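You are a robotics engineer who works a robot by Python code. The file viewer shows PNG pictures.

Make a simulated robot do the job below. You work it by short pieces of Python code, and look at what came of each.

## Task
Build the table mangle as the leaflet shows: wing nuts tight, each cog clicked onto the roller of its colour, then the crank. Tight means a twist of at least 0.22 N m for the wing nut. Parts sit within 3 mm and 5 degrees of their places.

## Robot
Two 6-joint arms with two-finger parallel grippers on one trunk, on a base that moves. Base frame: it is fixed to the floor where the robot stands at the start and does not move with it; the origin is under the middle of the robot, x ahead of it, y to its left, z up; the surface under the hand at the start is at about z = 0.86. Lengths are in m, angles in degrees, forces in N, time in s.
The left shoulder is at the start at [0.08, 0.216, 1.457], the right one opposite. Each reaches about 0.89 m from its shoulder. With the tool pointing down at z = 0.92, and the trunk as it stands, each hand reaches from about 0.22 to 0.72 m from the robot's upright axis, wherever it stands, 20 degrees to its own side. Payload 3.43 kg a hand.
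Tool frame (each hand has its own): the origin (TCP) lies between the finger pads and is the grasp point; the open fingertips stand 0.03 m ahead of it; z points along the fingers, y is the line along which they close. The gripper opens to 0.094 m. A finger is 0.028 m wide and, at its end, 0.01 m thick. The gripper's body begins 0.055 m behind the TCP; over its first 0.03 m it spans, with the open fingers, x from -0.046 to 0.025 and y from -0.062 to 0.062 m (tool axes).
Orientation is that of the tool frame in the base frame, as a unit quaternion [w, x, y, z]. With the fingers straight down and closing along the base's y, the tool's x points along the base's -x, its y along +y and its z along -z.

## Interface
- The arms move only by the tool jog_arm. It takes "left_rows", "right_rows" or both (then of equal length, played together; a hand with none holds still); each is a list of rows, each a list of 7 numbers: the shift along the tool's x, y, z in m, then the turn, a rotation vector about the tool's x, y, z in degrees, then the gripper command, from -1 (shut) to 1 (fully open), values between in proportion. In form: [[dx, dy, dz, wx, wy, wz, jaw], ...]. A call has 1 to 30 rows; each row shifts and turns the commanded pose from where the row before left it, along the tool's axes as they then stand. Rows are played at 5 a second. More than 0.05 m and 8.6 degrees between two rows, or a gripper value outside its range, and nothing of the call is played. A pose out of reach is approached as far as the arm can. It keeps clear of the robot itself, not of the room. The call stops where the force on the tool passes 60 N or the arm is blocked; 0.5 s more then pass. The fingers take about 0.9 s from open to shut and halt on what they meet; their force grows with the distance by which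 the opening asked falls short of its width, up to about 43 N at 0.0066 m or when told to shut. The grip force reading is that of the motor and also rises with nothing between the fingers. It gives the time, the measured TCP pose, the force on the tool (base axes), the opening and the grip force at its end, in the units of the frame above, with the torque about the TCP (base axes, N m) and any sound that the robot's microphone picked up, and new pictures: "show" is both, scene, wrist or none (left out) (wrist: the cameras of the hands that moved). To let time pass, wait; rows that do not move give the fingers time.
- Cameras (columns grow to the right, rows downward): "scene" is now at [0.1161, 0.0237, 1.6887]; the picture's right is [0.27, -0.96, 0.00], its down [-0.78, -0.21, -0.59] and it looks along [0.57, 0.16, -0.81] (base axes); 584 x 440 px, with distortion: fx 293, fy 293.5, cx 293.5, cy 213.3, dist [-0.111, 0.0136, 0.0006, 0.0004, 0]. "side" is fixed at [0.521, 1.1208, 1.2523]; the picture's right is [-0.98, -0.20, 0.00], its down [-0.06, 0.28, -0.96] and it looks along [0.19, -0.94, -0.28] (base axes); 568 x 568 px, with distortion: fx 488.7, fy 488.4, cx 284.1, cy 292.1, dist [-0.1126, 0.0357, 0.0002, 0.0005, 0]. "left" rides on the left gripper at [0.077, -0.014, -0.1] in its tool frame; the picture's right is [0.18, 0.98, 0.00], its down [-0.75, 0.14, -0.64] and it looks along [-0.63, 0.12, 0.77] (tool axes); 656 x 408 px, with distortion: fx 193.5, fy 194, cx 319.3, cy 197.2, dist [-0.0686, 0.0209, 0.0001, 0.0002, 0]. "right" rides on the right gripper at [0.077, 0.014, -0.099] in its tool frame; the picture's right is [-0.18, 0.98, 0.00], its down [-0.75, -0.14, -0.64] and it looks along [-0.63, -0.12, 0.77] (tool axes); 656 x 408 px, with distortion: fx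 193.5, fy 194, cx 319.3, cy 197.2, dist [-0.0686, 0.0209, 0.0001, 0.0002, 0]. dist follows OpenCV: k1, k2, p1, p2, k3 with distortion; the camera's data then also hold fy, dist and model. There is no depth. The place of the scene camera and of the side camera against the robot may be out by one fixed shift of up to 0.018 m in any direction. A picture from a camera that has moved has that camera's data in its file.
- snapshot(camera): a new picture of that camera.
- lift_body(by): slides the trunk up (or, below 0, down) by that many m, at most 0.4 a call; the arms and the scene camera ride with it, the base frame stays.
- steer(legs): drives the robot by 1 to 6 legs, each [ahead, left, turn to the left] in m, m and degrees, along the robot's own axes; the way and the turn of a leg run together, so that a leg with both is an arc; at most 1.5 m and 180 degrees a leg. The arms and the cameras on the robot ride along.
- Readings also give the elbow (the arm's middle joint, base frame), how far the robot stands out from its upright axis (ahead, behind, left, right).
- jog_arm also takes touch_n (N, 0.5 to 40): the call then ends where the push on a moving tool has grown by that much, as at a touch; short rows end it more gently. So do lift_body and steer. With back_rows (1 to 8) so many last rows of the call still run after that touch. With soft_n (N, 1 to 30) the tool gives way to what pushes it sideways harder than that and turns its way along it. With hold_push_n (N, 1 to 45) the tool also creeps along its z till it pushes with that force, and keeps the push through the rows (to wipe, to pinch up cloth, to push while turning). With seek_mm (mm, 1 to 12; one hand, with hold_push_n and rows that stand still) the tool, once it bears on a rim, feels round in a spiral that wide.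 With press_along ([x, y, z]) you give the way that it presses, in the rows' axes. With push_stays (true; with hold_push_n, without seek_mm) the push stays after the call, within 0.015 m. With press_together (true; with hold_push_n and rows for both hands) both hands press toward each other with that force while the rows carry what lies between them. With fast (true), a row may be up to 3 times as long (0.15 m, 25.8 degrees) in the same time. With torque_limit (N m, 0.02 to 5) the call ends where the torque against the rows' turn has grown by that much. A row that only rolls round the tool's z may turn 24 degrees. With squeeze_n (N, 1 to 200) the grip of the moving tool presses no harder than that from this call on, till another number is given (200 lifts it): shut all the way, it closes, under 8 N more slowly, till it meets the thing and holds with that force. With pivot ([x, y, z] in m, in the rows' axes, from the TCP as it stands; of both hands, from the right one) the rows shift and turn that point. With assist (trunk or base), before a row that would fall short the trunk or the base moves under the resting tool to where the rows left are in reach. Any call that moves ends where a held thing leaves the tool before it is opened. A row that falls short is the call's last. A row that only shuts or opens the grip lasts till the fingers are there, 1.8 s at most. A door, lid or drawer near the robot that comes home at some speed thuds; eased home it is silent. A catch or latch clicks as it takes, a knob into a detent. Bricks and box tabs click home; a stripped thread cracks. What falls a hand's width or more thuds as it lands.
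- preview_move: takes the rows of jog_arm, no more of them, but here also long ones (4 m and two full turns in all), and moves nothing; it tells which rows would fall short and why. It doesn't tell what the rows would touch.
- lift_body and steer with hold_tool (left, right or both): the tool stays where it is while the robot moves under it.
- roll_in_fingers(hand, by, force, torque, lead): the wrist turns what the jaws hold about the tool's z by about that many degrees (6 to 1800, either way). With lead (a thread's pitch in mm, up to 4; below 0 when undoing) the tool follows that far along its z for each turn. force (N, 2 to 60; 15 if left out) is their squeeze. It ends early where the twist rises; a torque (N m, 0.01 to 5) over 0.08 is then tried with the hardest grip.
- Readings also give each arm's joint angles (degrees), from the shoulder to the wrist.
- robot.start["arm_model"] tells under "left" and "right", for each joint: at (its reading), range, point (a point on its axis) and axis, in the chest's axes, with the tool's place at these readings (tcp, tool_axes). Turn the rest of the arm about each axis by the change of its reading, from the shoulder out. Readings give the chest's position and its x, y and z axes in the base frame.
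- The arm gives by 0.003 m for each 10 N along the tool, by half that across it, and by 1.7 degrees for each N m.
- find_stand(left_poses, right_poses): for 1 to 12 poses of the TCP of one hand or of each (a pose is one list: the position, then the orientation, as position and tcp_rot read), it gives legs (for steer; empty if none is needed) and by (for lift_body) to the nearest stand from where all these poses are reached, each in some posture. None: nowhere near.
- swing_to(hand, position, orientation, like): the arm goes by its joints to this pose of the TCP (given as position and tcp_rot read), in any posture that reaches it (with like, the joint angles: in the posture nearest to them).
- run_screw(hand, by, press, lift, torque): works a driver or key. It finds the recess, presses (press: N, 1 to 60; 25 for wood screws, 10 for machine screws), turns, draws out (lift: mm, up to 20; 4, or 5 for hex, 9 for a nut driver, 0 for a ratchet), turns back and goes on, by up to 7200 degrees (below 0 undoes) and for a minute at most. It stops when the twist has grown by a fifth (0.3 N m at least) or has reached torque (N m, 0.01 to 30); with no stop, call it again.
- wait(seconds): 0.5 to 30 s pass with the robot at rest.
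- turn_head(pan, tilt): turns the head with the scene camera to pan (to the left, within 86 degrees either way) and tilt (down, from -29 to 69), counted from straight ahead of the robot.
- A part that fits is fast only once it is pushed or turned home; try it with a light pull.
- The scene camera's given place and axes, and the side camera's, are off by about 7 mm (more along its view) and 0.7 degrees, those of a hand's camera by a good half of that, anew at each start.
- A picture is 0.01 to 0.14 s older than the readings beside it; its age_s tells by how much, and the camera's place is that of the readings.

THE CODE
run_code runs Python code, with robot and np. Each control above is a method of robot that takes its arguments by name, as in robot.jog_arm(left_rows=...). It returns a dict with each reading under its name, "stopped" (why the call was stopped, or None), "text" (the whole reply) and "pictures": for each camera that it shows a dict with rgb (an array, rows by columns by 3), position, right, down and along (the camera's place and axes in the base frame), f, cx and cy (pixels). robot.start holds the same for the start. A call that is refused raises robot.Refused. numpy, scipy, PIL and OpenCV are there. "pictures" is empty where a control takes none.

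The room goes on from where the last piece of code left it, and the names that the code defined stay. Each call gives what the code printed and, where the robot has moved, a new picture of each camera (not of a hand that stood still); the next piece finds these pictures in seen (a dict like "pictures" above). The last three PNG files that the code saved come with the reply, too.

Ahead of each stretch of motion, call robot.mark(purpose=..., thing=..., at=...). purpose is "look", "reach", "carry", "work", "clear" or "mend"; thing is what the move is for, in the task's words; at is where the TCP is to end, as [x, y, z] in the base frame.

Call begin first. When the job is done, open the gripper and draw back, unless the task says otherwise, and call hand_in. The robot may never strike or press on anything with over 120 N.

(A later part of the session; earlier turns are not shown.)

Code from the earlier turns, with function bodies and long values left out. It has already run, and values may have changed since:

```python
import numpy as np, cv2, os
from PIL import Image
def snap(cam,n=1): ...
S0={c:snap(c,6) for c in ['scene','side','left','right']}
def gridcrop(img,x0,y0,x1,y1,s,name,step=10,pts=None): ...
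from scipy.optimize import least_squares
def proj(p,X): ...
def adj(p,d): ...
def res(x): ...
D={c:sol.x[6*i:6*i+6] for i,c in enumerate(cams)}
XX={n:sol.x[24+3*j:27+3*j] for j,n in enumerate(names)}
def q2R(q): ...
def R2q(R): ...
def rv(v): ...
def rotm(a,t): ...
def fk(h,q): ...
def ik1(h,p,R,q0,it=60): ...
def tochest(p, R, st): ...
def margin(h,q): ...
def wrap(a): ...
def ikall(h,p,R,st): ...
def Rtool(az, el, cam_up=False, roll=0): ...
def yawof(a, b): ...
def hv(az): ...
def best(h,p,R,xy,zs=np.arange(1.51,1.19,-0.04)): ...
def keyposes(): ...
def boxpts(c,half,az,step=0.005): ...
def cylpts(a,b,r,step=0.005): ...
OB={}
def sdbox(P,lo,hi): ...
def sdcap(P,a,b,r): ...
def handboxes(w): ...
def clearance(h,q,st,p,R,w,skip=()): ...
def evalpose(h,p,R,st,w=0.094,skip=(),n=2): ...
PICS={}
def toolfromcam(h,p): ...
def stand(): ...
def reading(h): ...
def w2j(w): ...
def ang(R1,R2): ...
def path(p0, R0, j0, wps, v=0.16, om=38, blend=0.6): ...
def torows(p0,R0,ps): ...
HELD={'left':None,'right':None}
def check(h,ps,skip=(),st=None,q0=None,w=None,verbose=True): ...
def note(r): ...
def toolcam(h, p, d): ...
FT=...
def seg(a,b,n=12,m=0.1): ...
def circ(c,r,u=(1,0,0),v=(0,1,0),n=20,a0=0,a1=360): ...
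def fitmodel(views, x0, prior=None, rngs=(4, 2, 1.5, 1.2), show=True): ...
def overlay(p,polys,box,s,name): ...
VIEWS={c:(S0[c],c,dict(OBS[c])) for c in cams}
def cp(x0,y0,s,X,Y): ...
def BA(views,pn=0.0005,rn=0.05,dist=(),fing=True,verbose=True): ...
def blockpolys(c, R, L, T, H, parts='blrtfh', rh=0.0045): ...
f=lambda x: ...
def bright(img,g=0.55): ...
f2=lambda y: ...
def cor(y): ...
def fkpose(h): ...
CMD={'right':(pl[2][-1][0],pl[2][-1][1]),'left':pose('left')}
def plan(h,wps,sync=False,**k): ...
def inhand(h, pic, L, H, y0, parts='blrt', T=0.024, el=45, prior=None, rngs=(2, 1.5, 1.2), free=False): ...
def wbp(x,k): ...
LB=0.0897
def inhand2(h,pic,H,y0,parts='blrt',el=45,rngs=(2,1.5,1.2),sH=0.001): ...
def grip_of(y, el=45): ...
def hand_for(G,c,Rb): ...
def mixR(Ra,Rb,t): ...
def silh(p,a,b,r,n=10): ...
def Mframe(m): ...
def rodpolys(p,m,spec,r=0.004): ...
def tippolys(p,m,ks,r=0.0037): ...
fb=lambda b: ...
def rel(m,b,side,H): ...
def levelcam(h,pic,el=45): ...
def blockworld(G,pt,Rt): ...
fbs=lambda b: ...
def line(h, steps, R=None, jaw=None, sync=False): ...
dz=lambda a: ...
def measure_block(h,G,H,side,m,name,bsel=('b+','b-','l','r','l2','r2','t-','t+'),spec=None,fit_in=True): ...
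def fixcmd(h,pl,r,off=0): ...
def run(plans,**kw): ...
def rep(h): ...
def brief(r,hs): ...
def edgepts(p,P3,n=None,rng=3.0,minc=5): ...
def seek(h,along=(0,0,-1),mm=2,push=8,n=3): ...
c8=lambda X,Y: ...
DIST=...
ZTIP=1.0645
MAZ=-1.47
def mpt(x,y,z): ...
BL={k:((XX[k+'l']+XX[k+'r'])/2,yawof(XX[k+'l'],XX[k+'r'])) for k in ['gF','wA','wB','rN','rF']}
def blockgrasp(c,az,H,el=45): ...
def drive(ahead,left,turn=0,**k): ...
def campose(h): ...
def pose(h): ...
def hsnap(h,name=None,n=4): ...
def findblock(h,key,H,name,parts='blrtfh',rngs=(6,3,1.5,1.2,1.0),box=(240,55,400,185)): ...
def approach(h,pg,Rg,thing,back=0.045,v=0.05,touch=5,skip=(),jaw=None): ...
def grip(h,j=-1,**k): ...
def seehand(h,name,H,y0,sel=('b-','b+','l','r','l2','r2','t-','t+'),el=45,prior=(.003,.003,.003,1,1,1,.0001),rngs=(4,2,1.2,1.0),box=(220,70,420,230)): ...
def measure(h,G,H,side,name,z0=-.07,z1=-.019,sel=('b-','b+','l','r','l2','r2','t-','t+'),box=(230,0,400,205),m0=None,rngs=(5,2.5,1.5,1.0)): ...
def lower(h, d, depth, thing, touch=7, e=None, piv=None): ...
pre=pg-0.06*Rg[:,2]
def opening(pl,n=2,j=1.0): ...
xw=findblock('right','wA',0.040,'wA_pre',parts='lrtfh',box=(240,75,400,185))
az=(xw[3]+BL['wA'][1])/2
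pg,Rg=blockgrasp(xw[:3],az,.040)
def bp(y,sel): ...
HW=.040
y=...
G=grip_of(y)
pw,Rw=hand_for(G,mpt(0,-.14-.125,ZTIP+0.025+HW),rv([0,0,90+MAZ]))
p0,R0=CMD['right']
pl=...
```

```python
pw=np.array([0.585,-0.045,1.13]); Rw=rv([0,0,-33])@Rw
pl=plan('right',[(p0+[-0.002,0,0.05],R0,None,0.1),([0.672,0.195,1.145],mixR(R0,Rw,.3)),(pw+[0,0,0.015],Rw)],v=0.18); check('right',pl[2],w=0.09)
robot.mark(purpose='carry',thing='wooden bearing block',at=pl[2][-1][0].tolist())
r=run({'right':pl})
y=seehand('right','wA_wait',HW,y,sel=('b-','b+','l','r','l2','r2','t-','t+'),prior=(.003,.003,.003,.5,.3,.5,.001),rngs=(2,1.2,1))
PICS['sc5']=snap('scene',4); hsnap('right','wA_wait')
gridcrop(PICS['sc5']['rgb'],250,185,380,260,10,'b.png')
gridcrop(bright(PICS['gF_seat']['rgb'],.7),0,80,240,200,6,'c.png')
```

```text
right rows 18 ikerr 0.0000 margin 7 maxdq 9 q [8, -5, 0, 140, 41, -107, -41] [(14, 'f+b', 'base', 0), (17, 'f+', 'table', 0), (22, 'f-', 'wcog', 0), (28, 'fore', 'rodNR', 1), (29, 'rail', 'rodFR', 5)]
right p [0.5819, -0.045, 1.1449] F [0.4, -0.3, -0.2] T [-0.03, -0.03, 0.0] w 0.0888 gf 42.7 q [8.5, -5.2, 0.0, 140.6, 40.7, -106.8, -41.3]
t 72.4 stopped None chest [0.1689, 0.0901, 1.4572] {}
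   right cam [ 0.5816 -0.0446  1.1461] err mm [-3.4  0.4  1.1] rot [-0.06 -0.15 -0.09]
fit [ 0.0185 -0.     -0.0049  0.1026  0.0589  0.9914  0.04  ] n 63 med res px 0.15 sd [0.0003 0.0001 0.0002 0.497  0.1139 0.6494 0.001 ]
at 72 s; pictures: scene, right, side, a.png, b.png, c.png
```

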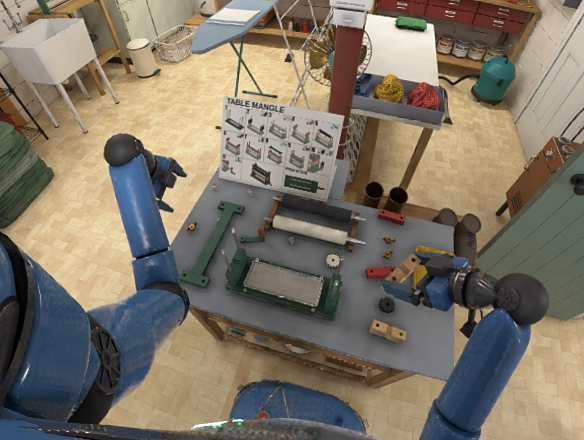

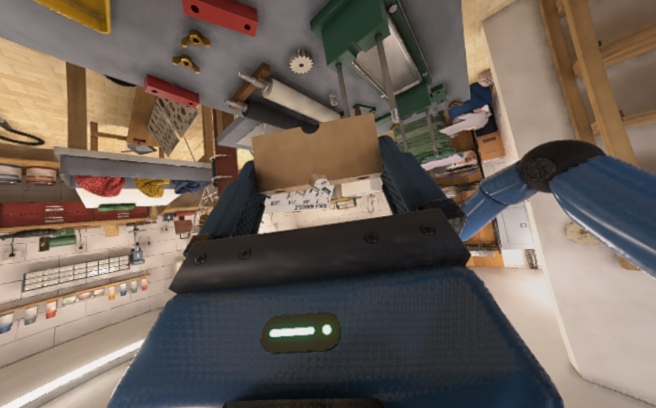

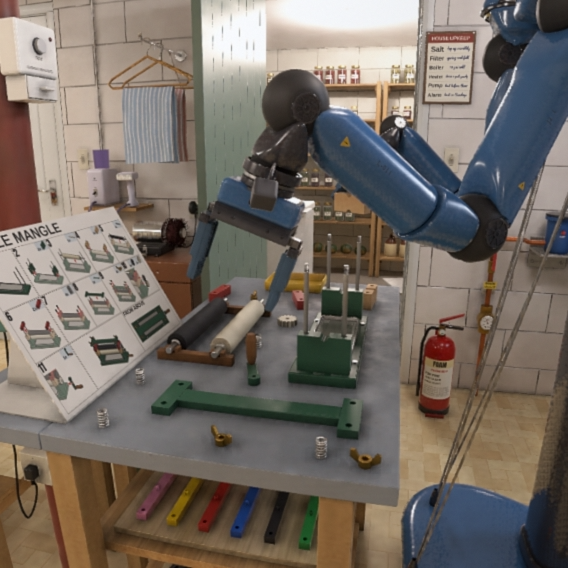

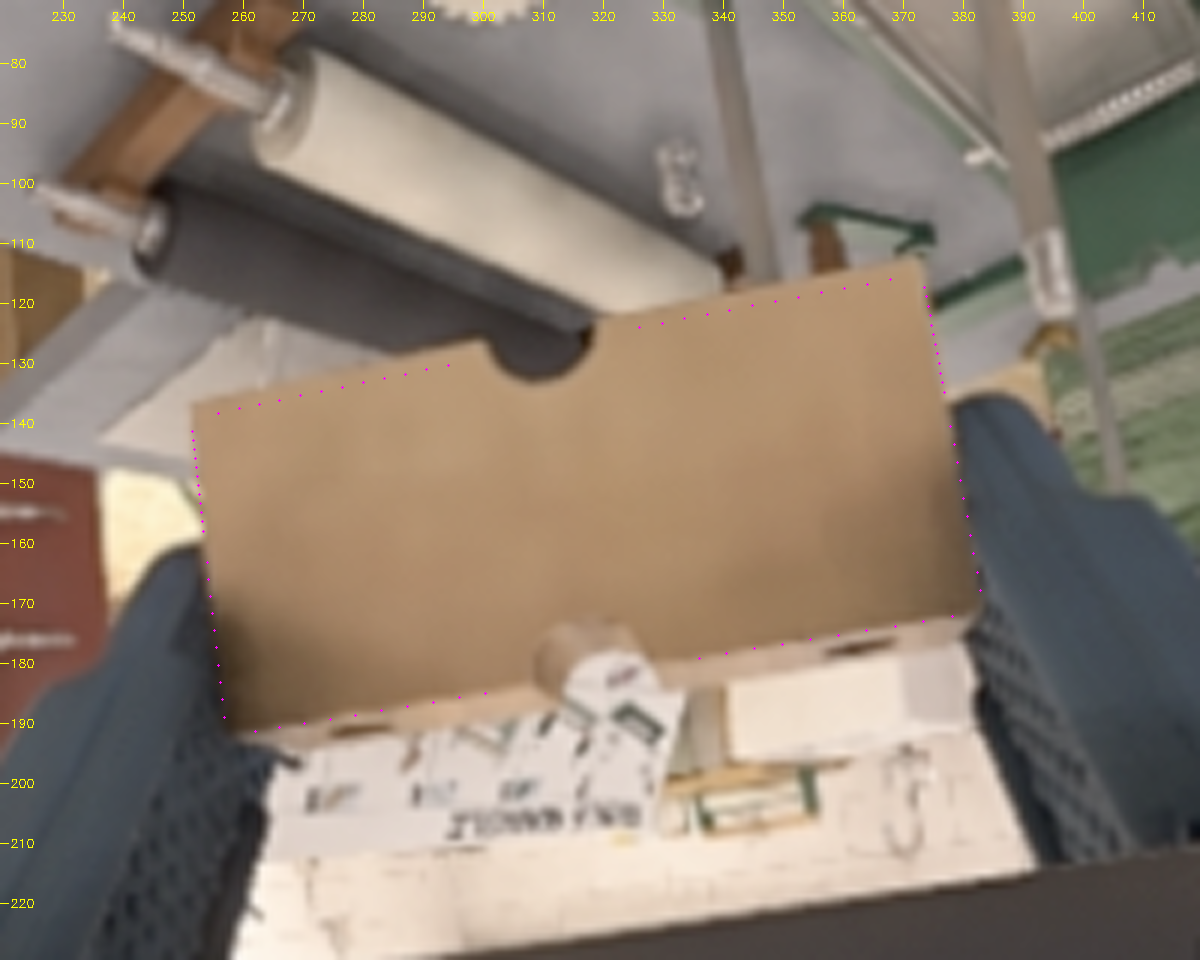

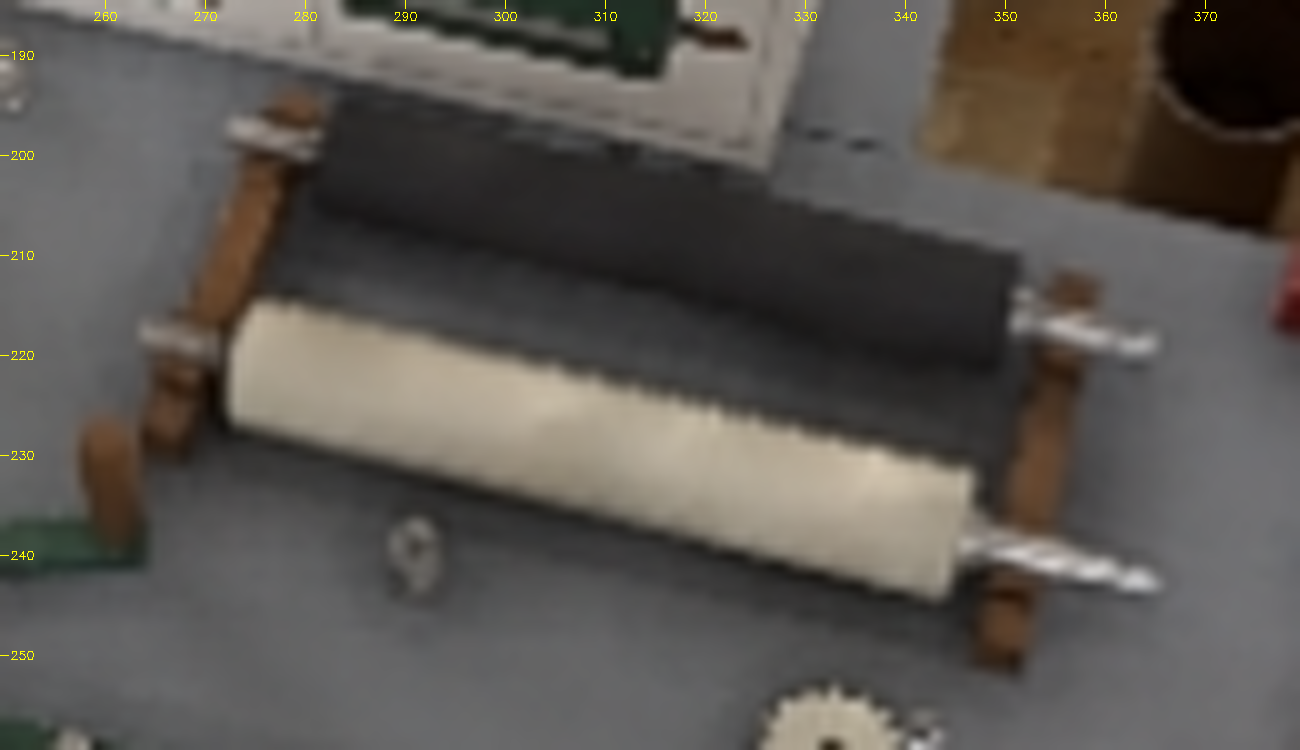

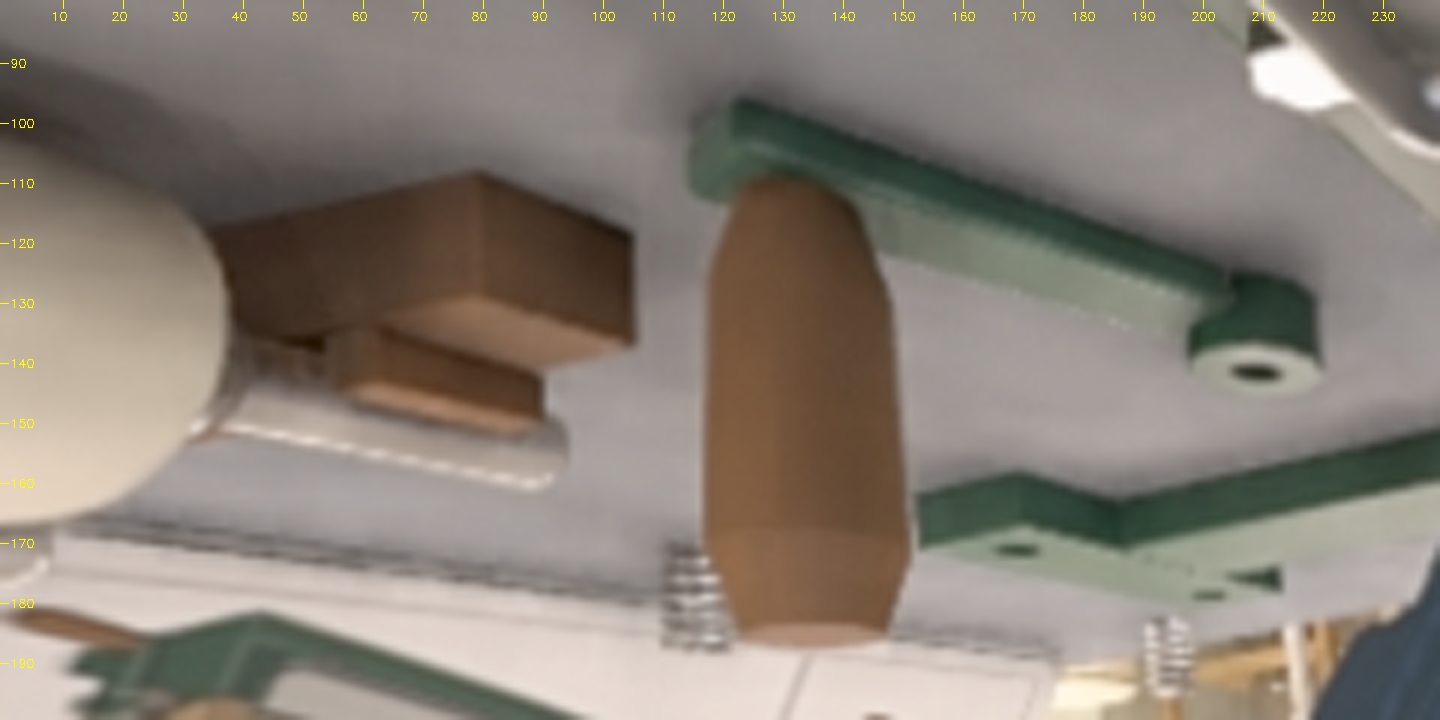

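```python
y=seehand('right','wA_wait',.0415,y,sel=('b-','b+','l','r','l2','r2','t-','t+'),prior=(.003,.003,.003,.5,.3,.5,.001),rngs=(2,1.2,1)); yW=y.copy(); HW=y[6]
def Rframe(x): return np.array(x[:3]),rv([0,0,x[3]])@rv([x[4],0,0])
def endarc(p,x,s,r,full,n=16):
    c,R=Rframe(x); o=c+R@[0,s,0]
    if full: return circ(o,r,R[:,0],R[:,2],n)
    v=R.T@(p['position']-o); a=np.degrees(np.arctan2(v[2],v[0])); return circ(o,r,R[:,0],R[:,2],n,a-70,a+70)
def bodysil(p,x,s0,s1,r,n=10):
    c,R=Rframe(x); return silh(p,c+R@[0,s0,0],c+R@[0,s1,0],r,n)
V={k:adj(PICS[k],D['right']) for k in ['out1','gN_seat','wA_wait','gF_seat','gN_over','gN_pre']}; V['sd']=adj(PICS['sd2'],D['side']); V['sc']=adj(PICS['sc5'],D['scene'])
spec={'out1':lambda p,x:[endarc(p,x,-x[6],x[5],0)]+bodysil(p,x,-x[6],0,x[5]),'gN_seat':lambda p,x:[endarc(p,x,-x[6],x[5],0)]+bodysil(p,x,-x[6],0.05,x[5]),
 'wA_wait':lambda p,x:[endarc(p,x,-x[6],x[5],0)]+bodysil(p,x,-x[6],0.02,x[5]),'gF_seat':lambda p,x:[endarc(p,x,x[6],x[5],0)],'gN_over':lambda p,x:[endarc(p,x,x[6],x[5],0)]+bodysil(p,x,-.05,x[6],x[5]),
 'sc':lambda p,x:[endarc(p,x,x[6],x[5],0,8),endarc(p,x,-x[6],x[5],0,8)]+bodysil(p,x,-x[6],x[6],x[5]),'sd':lambda p,x:[endarc(p,x,x[6],x[5],0,8)]+bodysil(p,x,-x[6],x[6],x[5])}
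ks=list(spec)
def mk(i,k): return lambda x:[P+x[7+3*i:10+3*i] for P in spec[k](V[k],x)]
xr=fitmodel([(V[k],mk(i,k)) for i,k in enumerate(ks)],np.r_[0.80,0.212,0.885,-1.5,0,.02,.119,np.zeros(3*len(ks))],np.r_[.005,.005,.003,1,.3,.002,.005,np.ones(3*len(ks))*.001],rngs=(5,3,2,1.5,1.2))
def rollermodel(x,sts):
    c,R=Rframe(x); return [circ(c+R@[0,s,0],r,R[:,0],R[:,2],16) for s,r in sts]
xo=xr.copy(); xo[:3]+=xr[7:10]
pb=dict(V['out1']); pb['rgb']=bright(pb['rgb'],.7); overlay(pb,rollermodel(xo,[(-xr[6],xr[5]),(-.127,.009),(-.154,.005),(-.171,.004),(-.19,.0035)]),(50,135,200,205),9,'a.png')
xo=xr.copy(); xo[:3]+=xr[7+9:10+9]
pb=dict(V['gF_seat']); pb['rgb']=bright(pb['rgb'],.7); overlay(pb,rollermodel(xo,[(xr[6],xr[5]),(.127,.009),(.154,.005)]),(0,95,120,180),9,'b.png')
```

```text
fit [ 0.0188  0.     -0.005  -0.1687  0.0441  1.5575  0.042 ] n 85 med res px 0.14 sd [0.0003 0.0001 0.0002 0.3194 0.1143 0.5121 0.0001]
fit [ 0.8012  0.2101  0.884  -1.3214  0.0039  0.0204  0.1195  0.0017  0.0108  0.0004  0.0253  0.0222 -0.0033  0.0002 -0.0047  0.0004 -0.0002  0.0019  0.0013
 -0.0007 -0.0049 -0.0004 -0.0005 -0.0045 -0.0003 -0.0012 -0.     -0.0001] n 187 med res px 0.16 sd [0.001  0.002  0.0009 0.1575 0.1433 0.0001 0.0003 0.0025 0.0041 0.0008 0.0031 0.0034 0.001  0.0008 0.0026 0.0008 0.001  0.0021 0.0008 0.0009 0.003  0.0009
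 0.0008 0.0021 0.001  0.001  0.001  0.0008]
at 72 s; pictures: a.png, b.png
```

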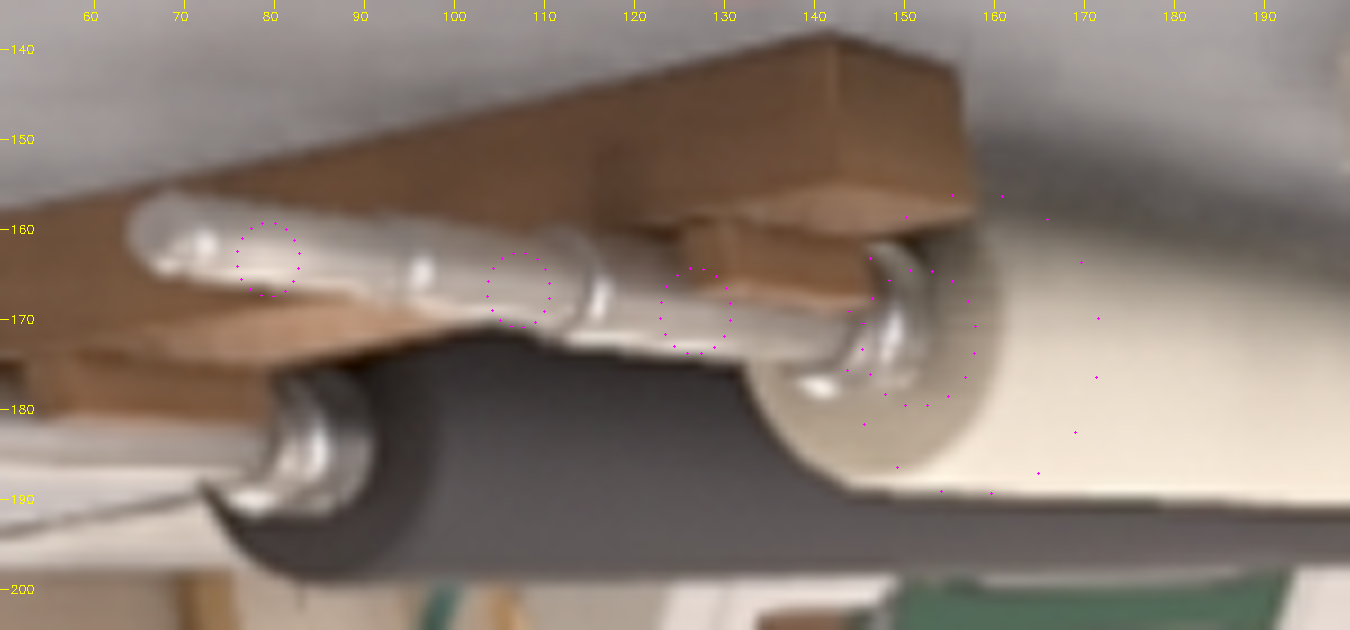

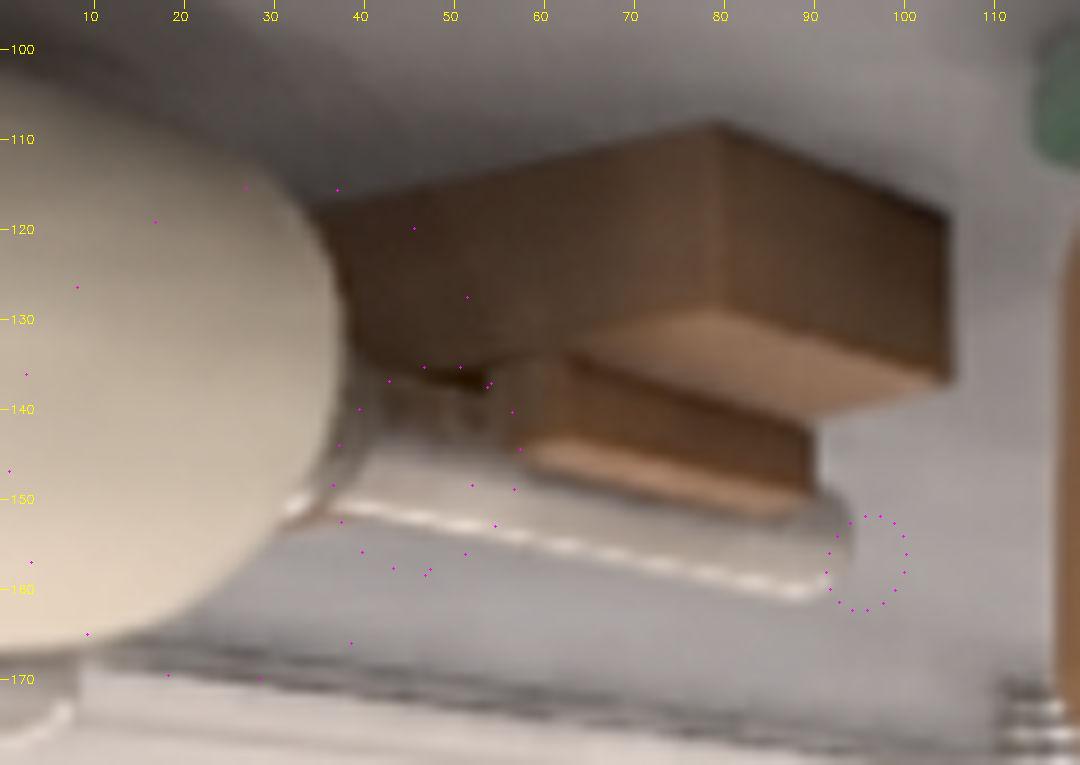

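```python
def fitmodel(views,x0,prior=None,rngs=(4,2,1.5,1.2),show=True,start=None):
    x0=np.array(x0,float); x=x0.copy() if start is None else np.array(start,float)
    for rg in rngs:
        E=[[edgepts(p,P,rng=rg) for P in f(x)] for p,f in views]
        E=[[(np.array([a for a,_,_ in e]),np.array([b for _,b,_ in e]),np.array([c for _,_,c in e])) if e else None for e in Ev] for Ev in E]
        k=max(0.3,rg/5)
        def rs(x):
            r=[((proj(p,P[e[0]])-e[1])*e[2]).sum(1) for (p,f),Ev in zip(views,E) for P,e in zip(f(x),Ev) if e is not None]
            r=np.concatenate(r)/k; r=np.sign(r)*np.sqrt(2*(np.sqrt(1+r*r)-1))*k/0.3
            return np.r_[r,(x-x0)/prior]
        s=least_squares(rs,x,x_scale=prior,max_nfev=30); x=s.x
    n=len(s.fun)-len(x); cov=np.linalg.pinv(s.jac.T@s.jac)
    if show: print('fit',x[:10],'n',n,'med res px %.2f'%(np.median(np.abs(s.fun[:n]))*0.3),'sd',np.sqrt(np.diag(cov))[:10])
    return x
xr=fitmodel([(V[k],mk(i,k)) for i,k in enumerate(ks)],np.r_[0.8015,0.2045,0.884,-1.4,0,.0204,.1195,np.zeros(3*len(ks))],np.r_[.005,.005,.003,1,.3,.002,.005,np.ones(3*len(ks))*.001],rngs=(4,3,2,1.5,1.2))
print(xr[7:].reshape(-1,3)*1000)
xo=xr.copy(); xo[:3]+=xr[7:10]
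pb=dict(V['out1']); pb['rgb']=bright(pb['rgb'],.7); overlay(pb,rollermodel(xo,[(-xr[6],xr[5]),(-.127,.009),(-.154,.005),(-.168,.004),(-.185,.0035)]),(50,135,200,205),9,'a.png')
xo=xr.copy(); xo[:3]+=xr[7+9:10+9]
pb=dict(V['gF_seat']); pb['rgb']=bright(pb['rgb'],.7); overlay(pb,rollermodel(xo,[(xr[6],xr[5]),(.127,.009),(.154,.005)]),(0,95,120,180),9,'b.png')
xo=xr.copy(); xo[:3]+=xr[7+3:10+3]
pb=dict(V['gN_seat']); pb['rgb']=bright(pb['rgb'],.7); overlay(pb,rollermodel(xo,[(-xr[6],xr[5]),(-.127,.009),(-.154,.005)]),(0,125,130,200),10,'c.png')
```

```text
fit [ 0.8014  0.2058  0.8834 -1.3745 -0.0011  0.0208  0.1196 -0.0001 -0.0006  0.0002] n 202 med res px 0.11 sd [0.0006 0.0006 0.0005 0.116  0.0966 0.0001 0.0003 0.0008 0.0007 0.0005]
[[-0.085  -0.64    0.2418]
 [-0.8916  0.6699  0.9762]
 [ 0.5368 -0.1747  0.5993]
 [ 0.8352  0.1938  0.1126]
 [-0.3165 -0.2634 -0.4612]
 [-0.136  -0.218  -0.3984]
 [ 0.0312  0.4842 -1.2079]]
at 72 s; pictures: a.png, b.png, c.png
```

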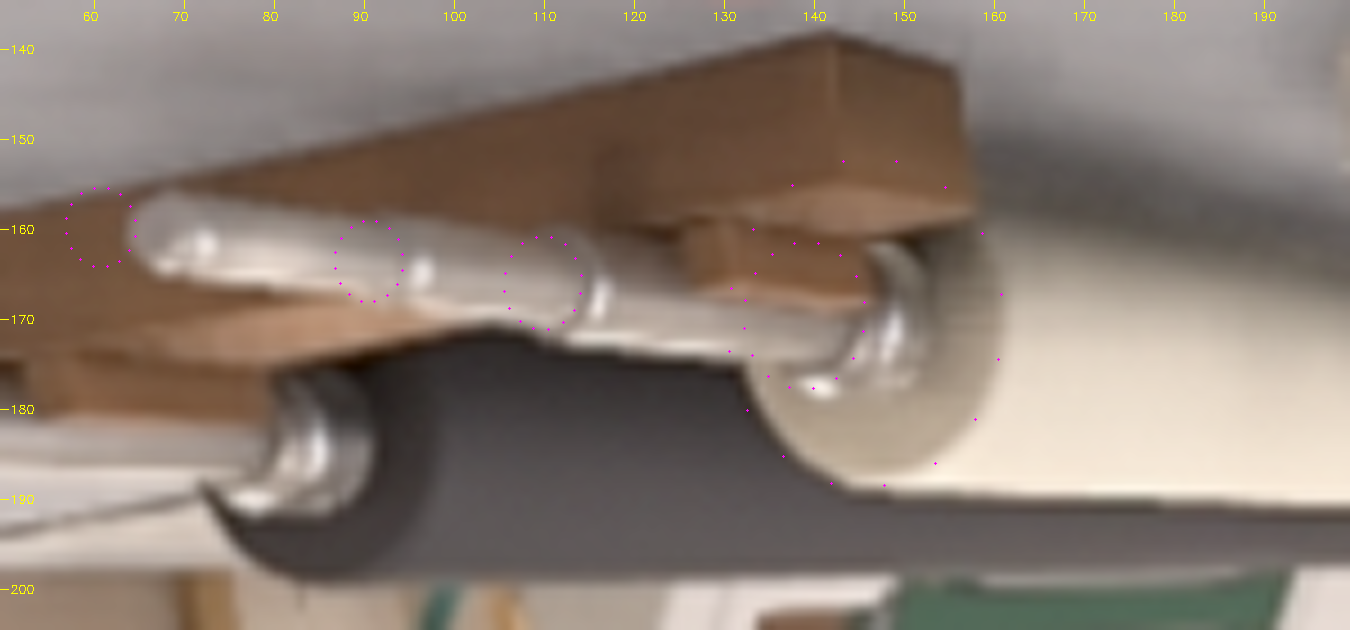

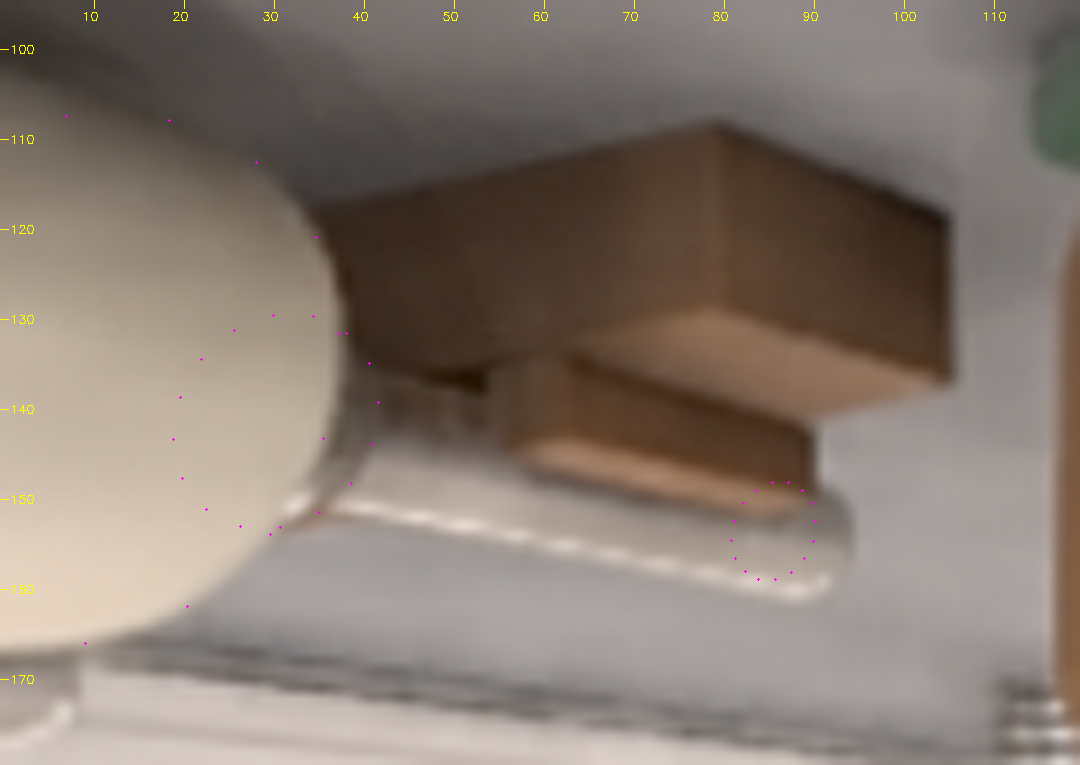

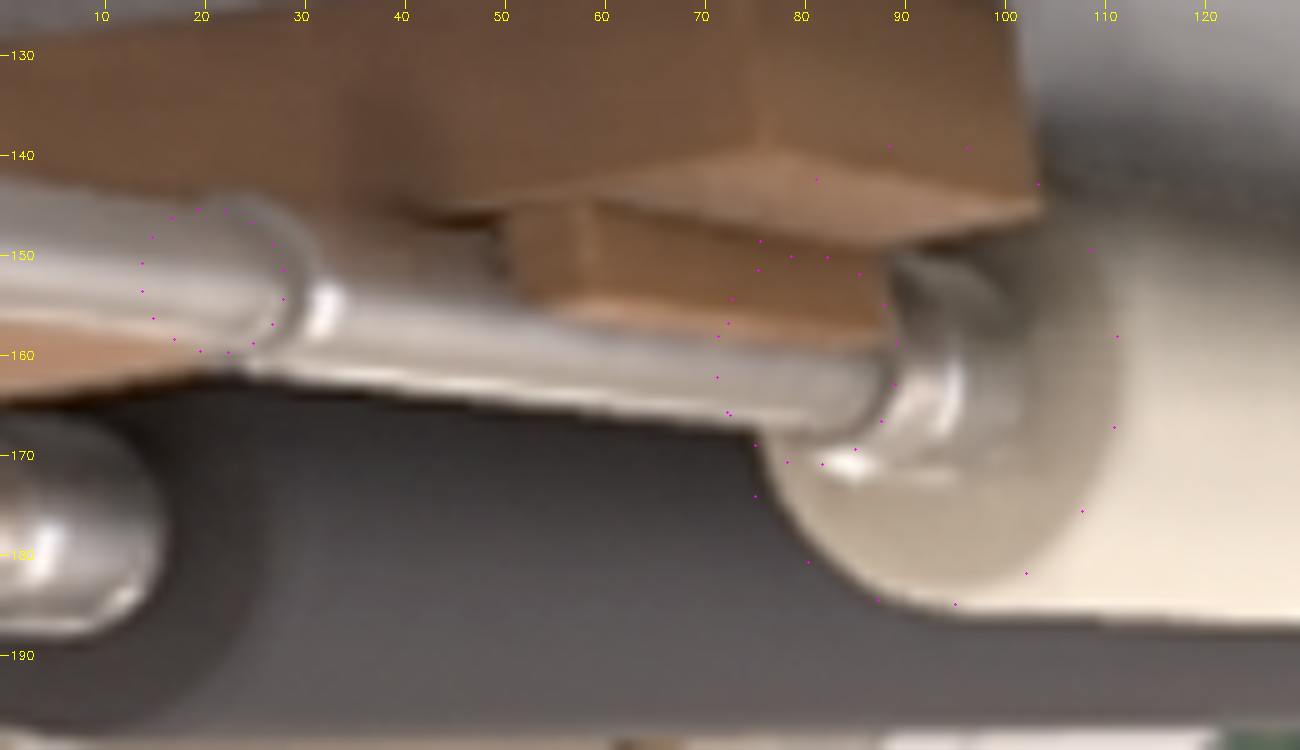

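```python
gridcrop(bright(S0['left']['rgb']),220,135,420,225,7,'a.png')
RW=xr[:5].copy()
OB['wroll']=np.r_[cylpts(RW[:3]+rv([0,0,RW[3]])@[0,.12,0],RW[:3]+rv([0,0,RW[3]])@[0,-.12,0],.021),cylpts(RW[:3]+rv([0,0,RW[3]])@[0,.157,0],RW[:3]+rv([0,0,RW[3]])@[0,-.182,0],.006)]
RB=np.r_[RW[:3]+rv([0,0,-1.4])@[0.09,0,0],-1.4,0]
OB['broll']=np.r_[cylpts(RB[:3]+rv([0,0,RW[3]])@[0,.12,0],RB[:3]+rv([0,0,RW[3]])@[0,-.12,0],.021),cylpts(RB[:3]+rv([0,0,RW[3]])@[0,.157,0],RB[:3]+rv([0,0,RW[3]])@[0,-.167,0],.006)]
Rg=Rtool(RW[3],76,roll=90); pg=RW[:3]+[0,-0.003,0]-0.022*Rg[:,2]; pre=pg-0.075*Rg[:,2]
pl=plan('left',[([0.745,0.33,1.07],mixR(CMD['left'][1],Rg,.7),w2j(.07)),(pre,Rg,w2j(.056))]); q=check('left',pl[2]); print(pre,evalpose('left',pg,Rg,stand(),w=.056,skip=('wroll',),n=4))
```

```text
left rows 16 ikerr 0.0000 margin 6 maxdq 5 q [-12, 23, 0, 81, -3, -90, -80] [(36, 'f-b', 'rodFL', 6), (52, 'f-', 'wroll', 15), (57, 'elb', 'rodNL', 7), (62, 'f-', 'S4', 15), (78, 'f-', 'table', 15)]
[0.7779 0.2034 0.9775] ([-12, 26, 0, 63, -3, -75, -79], 40, [(5, 'f-', 'table'), (21, 'f+', 'table'), (26, 'f-b', 'S4'), (28, 'f-', 'S4')])
at 72 s; pictures: a.png
```

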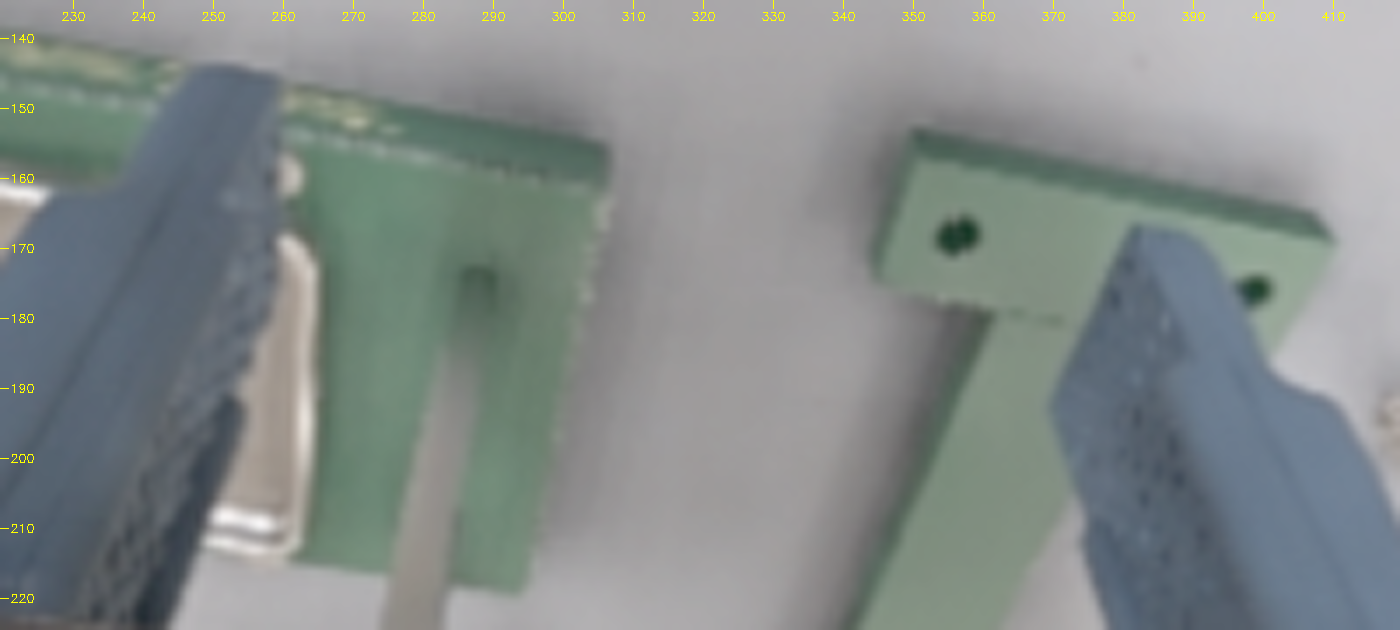

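```python
FT['left']=[((.014,-.047,.03),(259.5,145.4)),((-.014,-.047,.03),(258.6,177.8)),((.014,.047,.03),(381.6,166.4)),((-.014,.047,.03),(369.5,192.5))]
robot.mark(purpose='reach',thing='white roller',at=pre.tolist())
r=run({'left':pl})
hsnap('left','wr_pre')
gridcrop(bright(PICS['Lpark']['rgb'],.75),80,30,400,240,4,'a.png',20)
gridcrop(bright(PICS['wr_pre']['rgb'],.75),130,0,500,240,4,'b.png',20)
```

```text
left p [0.7796, 0.2033, 0.9767] F [0.5, -0.4, 0.2] T [0.0, 0.0, 0.02] w 0.056 gf 0.1 q [-12.2, 22.9, 0.0, 80.7, -2.6, -89.9, -79.3]
t 76.1 stopped None chest [0.1688, 0.0901, 1.4572] {}
   left cam [0.7794 0.203  0.9775] err mm [ 1.5 -0.4  0. ] rot [-0.03  0.07  0.27]
at 76 s; pictures: scene, left, side, a.png, b.png
```

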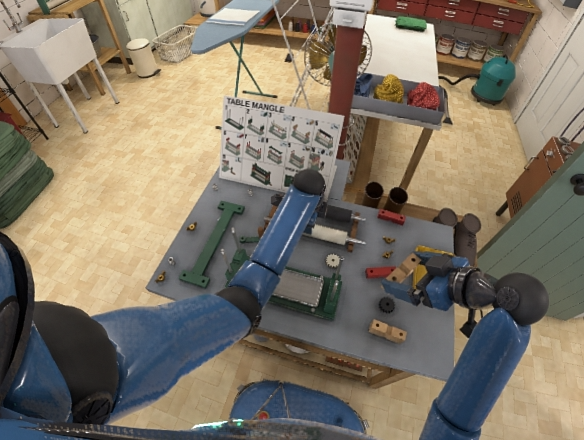

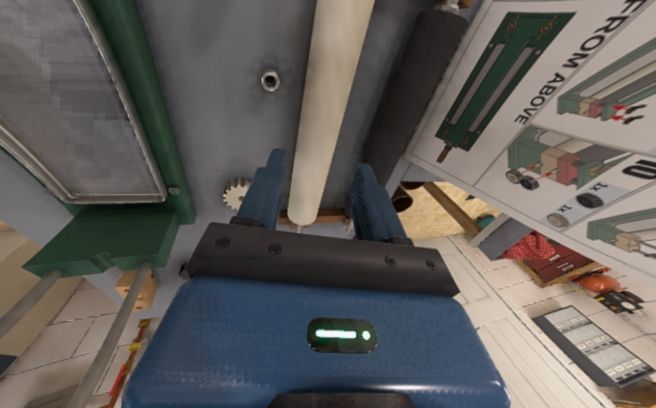

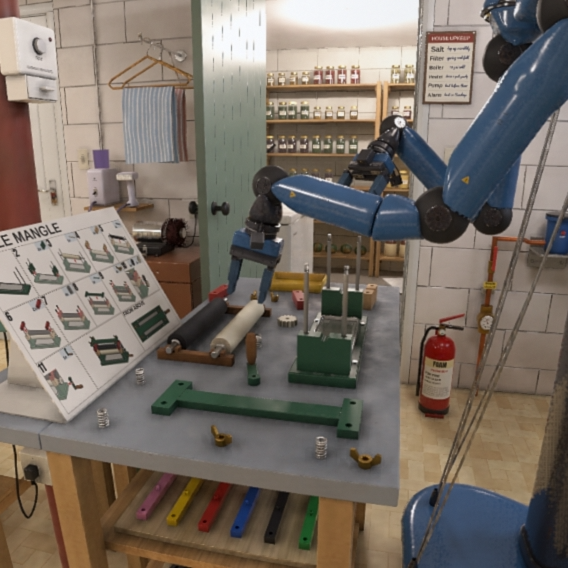

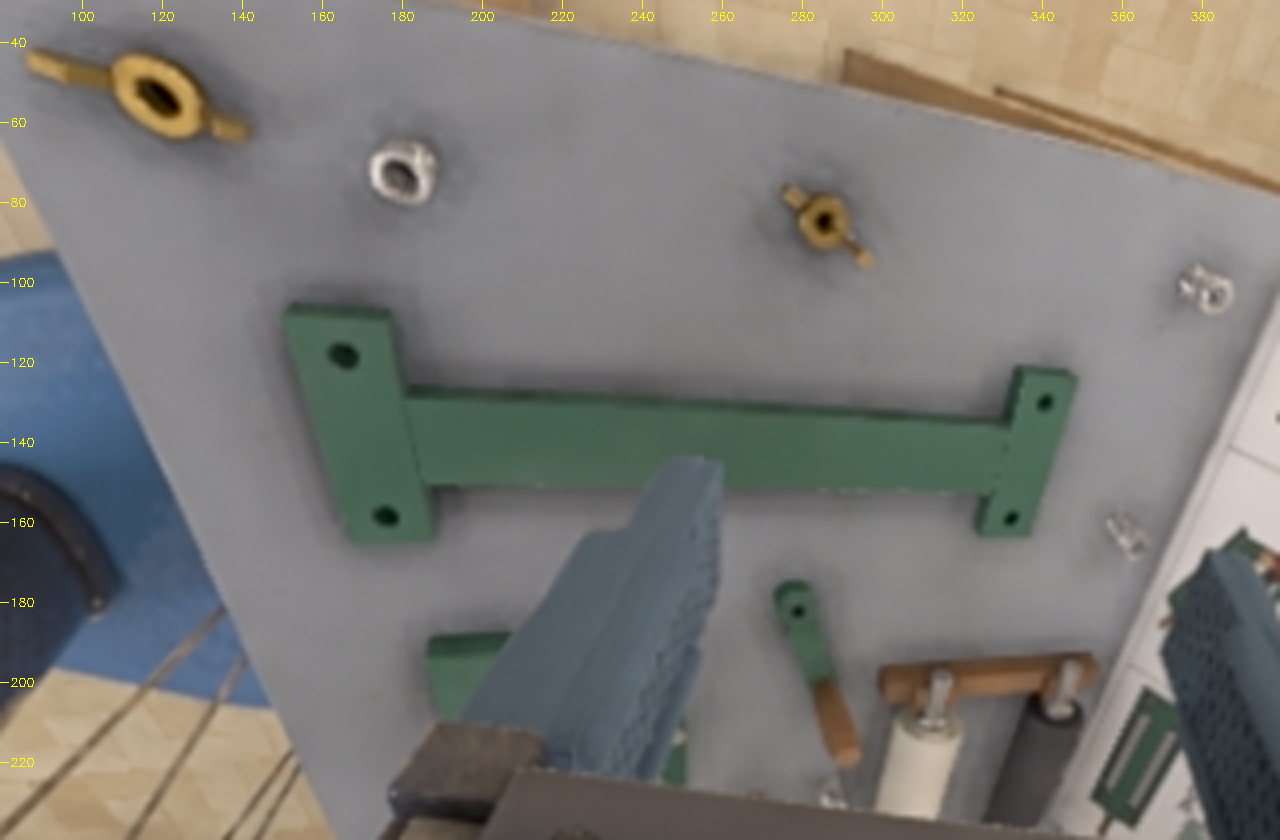

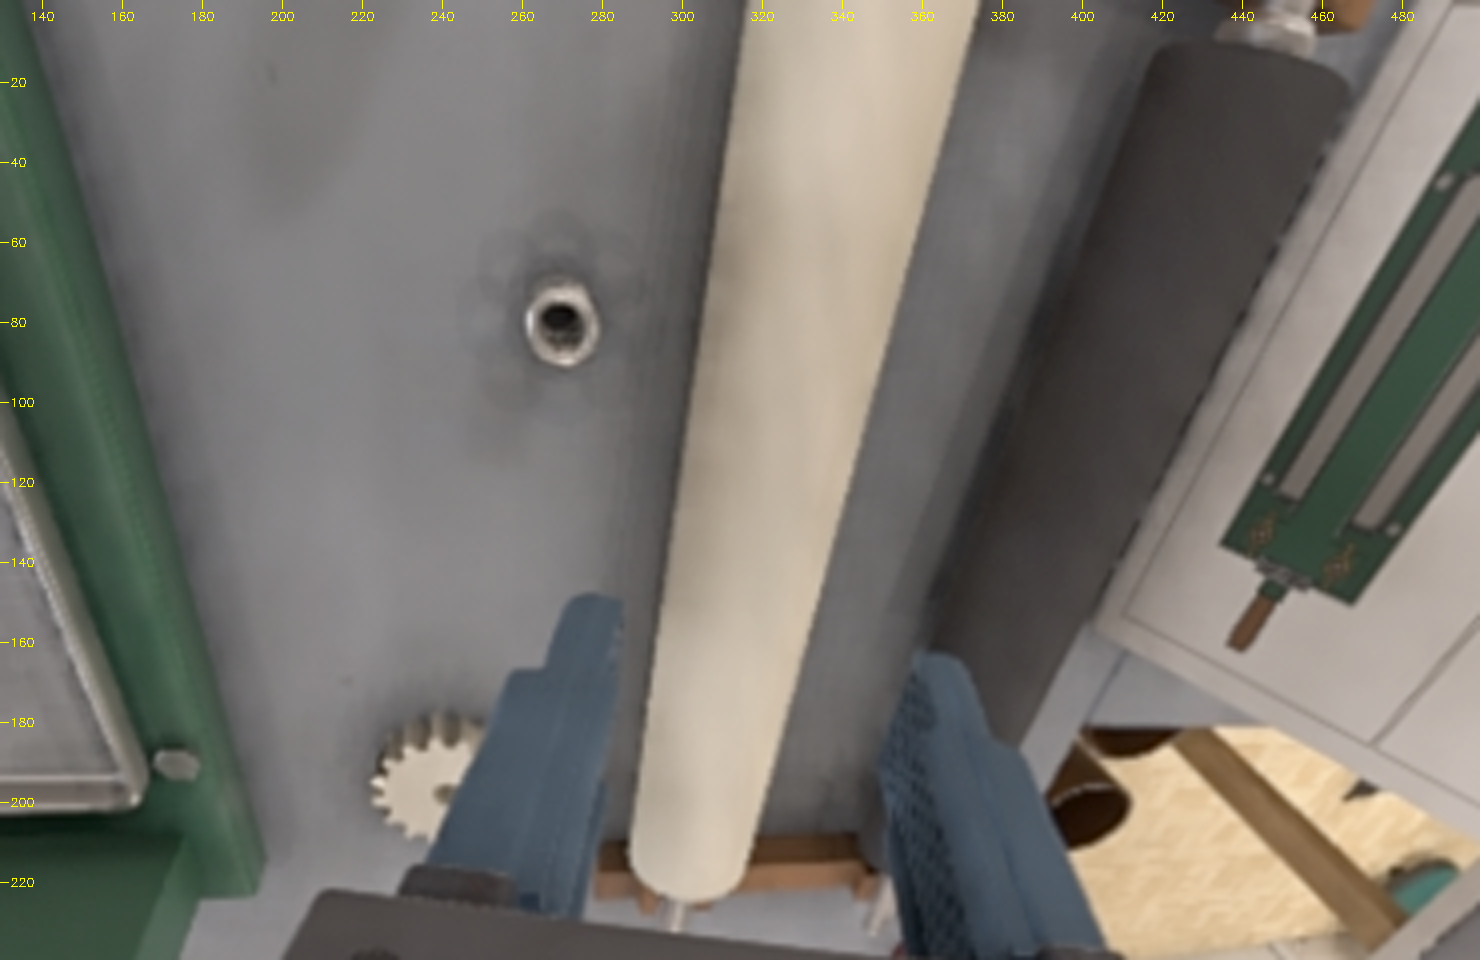

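```python
ca=lambda X,Y:cp(80,30,4,X,Y); cb=lambda X,Y:cp(130,0,4,X,Y)
VIEWS['l1']=(PICS['Lpark'],'left',dict(tbNL=ca(343.5,355.5),tbNR=ca(386,516),tbFL=ca(1045,402),tbFR=ca(1010.5,518),crank=ca(798,610.5),nL1=ca(158,97),s1=ca(399,174)))
VIEWS['l2']=(PICS['wr_pre'],'left',dict(scFR=cb(176,764),wcog=cb(449,794)))
BA(VIEWS,pn=0.0009,dist=DIST)
tc=toolcam('left',S0['left'],D['left']); print([ (proj(tc,a)[0]-b).round(1).tolist() for a,b in FT['left']])
print({k:XX[k] for k in ['tNR','tFR','tNL','tFL']})
p=adj(PICS['wr_pre'],D['left'])
fr=lambda x: bodysil(p,x,-.11,.08,.0209,16)+[endarc(p,x,-.1196,.0209,0)]
xw=fitmodel([(p,fr)],RW,np.array([.002,.002,.001,.3,.1]),rngs=(4,2,1.5,1.2)); print((xw-RW)[:3]*1000)
overlay(p,fr(xw),(260,0,400,240),5,'a.png')
o=cv2.resize(PICS['wr_pre']['rgb'][0:300,410:656],None,fx=4,fy=4,interpolation=cv2.INTER_LANCZOS4); Image.fromarray(np.rot90(o)).save('b.png')
```

```text
scene [-2.3254 -0.0262 11.4213] [-0.3033  0.1533  0.1439]
side [-3.2689 14.5003 -4.6195] [ 0.0055  0.4573 -0.092 ]
left [-1.1959 -2.699  -4.3283] [-0.055   0.3444 -0.1017]
right [ 0.8397  2.1668 -0.5506] [-0.1204  0.2189  0.7561]
cost 39.327323631495375
scene [-0.01 -0.    0.05] [-0.  0.  0.] {'tNR': [-0.2, -0.7]}
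side [-0.02  0.05 -0.02] [ 0.  0. -0.] {}
left [ 0.5   0.12 -0.22] [-0.    0.   -0.01] {}
right [0.7  0.47 0.84] [-0.   -0.01 -0.01] {'wBc3': [0.7, 0.3]}
r1 [ 0.12 -0.62 -2.84] [0.01 0.03 0.  ] {}
r2 [ 0.35  0.05 -0.06] [-0.    0.01  0.01] {'crank': [0.1, 0.9]}
r3 [ 0.07  0.17 -0.63] [-0. -0. -0.] {}
r4 [-1.59 -0.52 -1.  ] [ 0.01 -0.01  0.  ] {}
l1 [ 0.7   0.32 -0.29] [-0.    0.02 -0.  ] {}
l2 [-0.49  0.22 -0.17] [-0.   -0.01  0.  ] {}
[[-0.1, -0.2], [0.8, -1.0], [-0.4, -0.2], [-0.6, 1.0]]
{'tNR': array([0.5649, 0.0949, 1.064 ]), 'tFR': array([0.6289, 0.0938, 1.064 ]), 'tNL': array([0.5724, 0.374 , 1.0624]), 'tFL': array([0.6364, 0.3723, 1.0623])}
fit [ 0.8007  0.2059  0.8827 -1.6633 -0.0006] n 48 med res px 0.08 sd [0.0001 0.0006 0.0004 0.0605 0.0968]
[-0.6787  0.1099 -0.6798]
at 76 s; pictures: a.png, b.png
```

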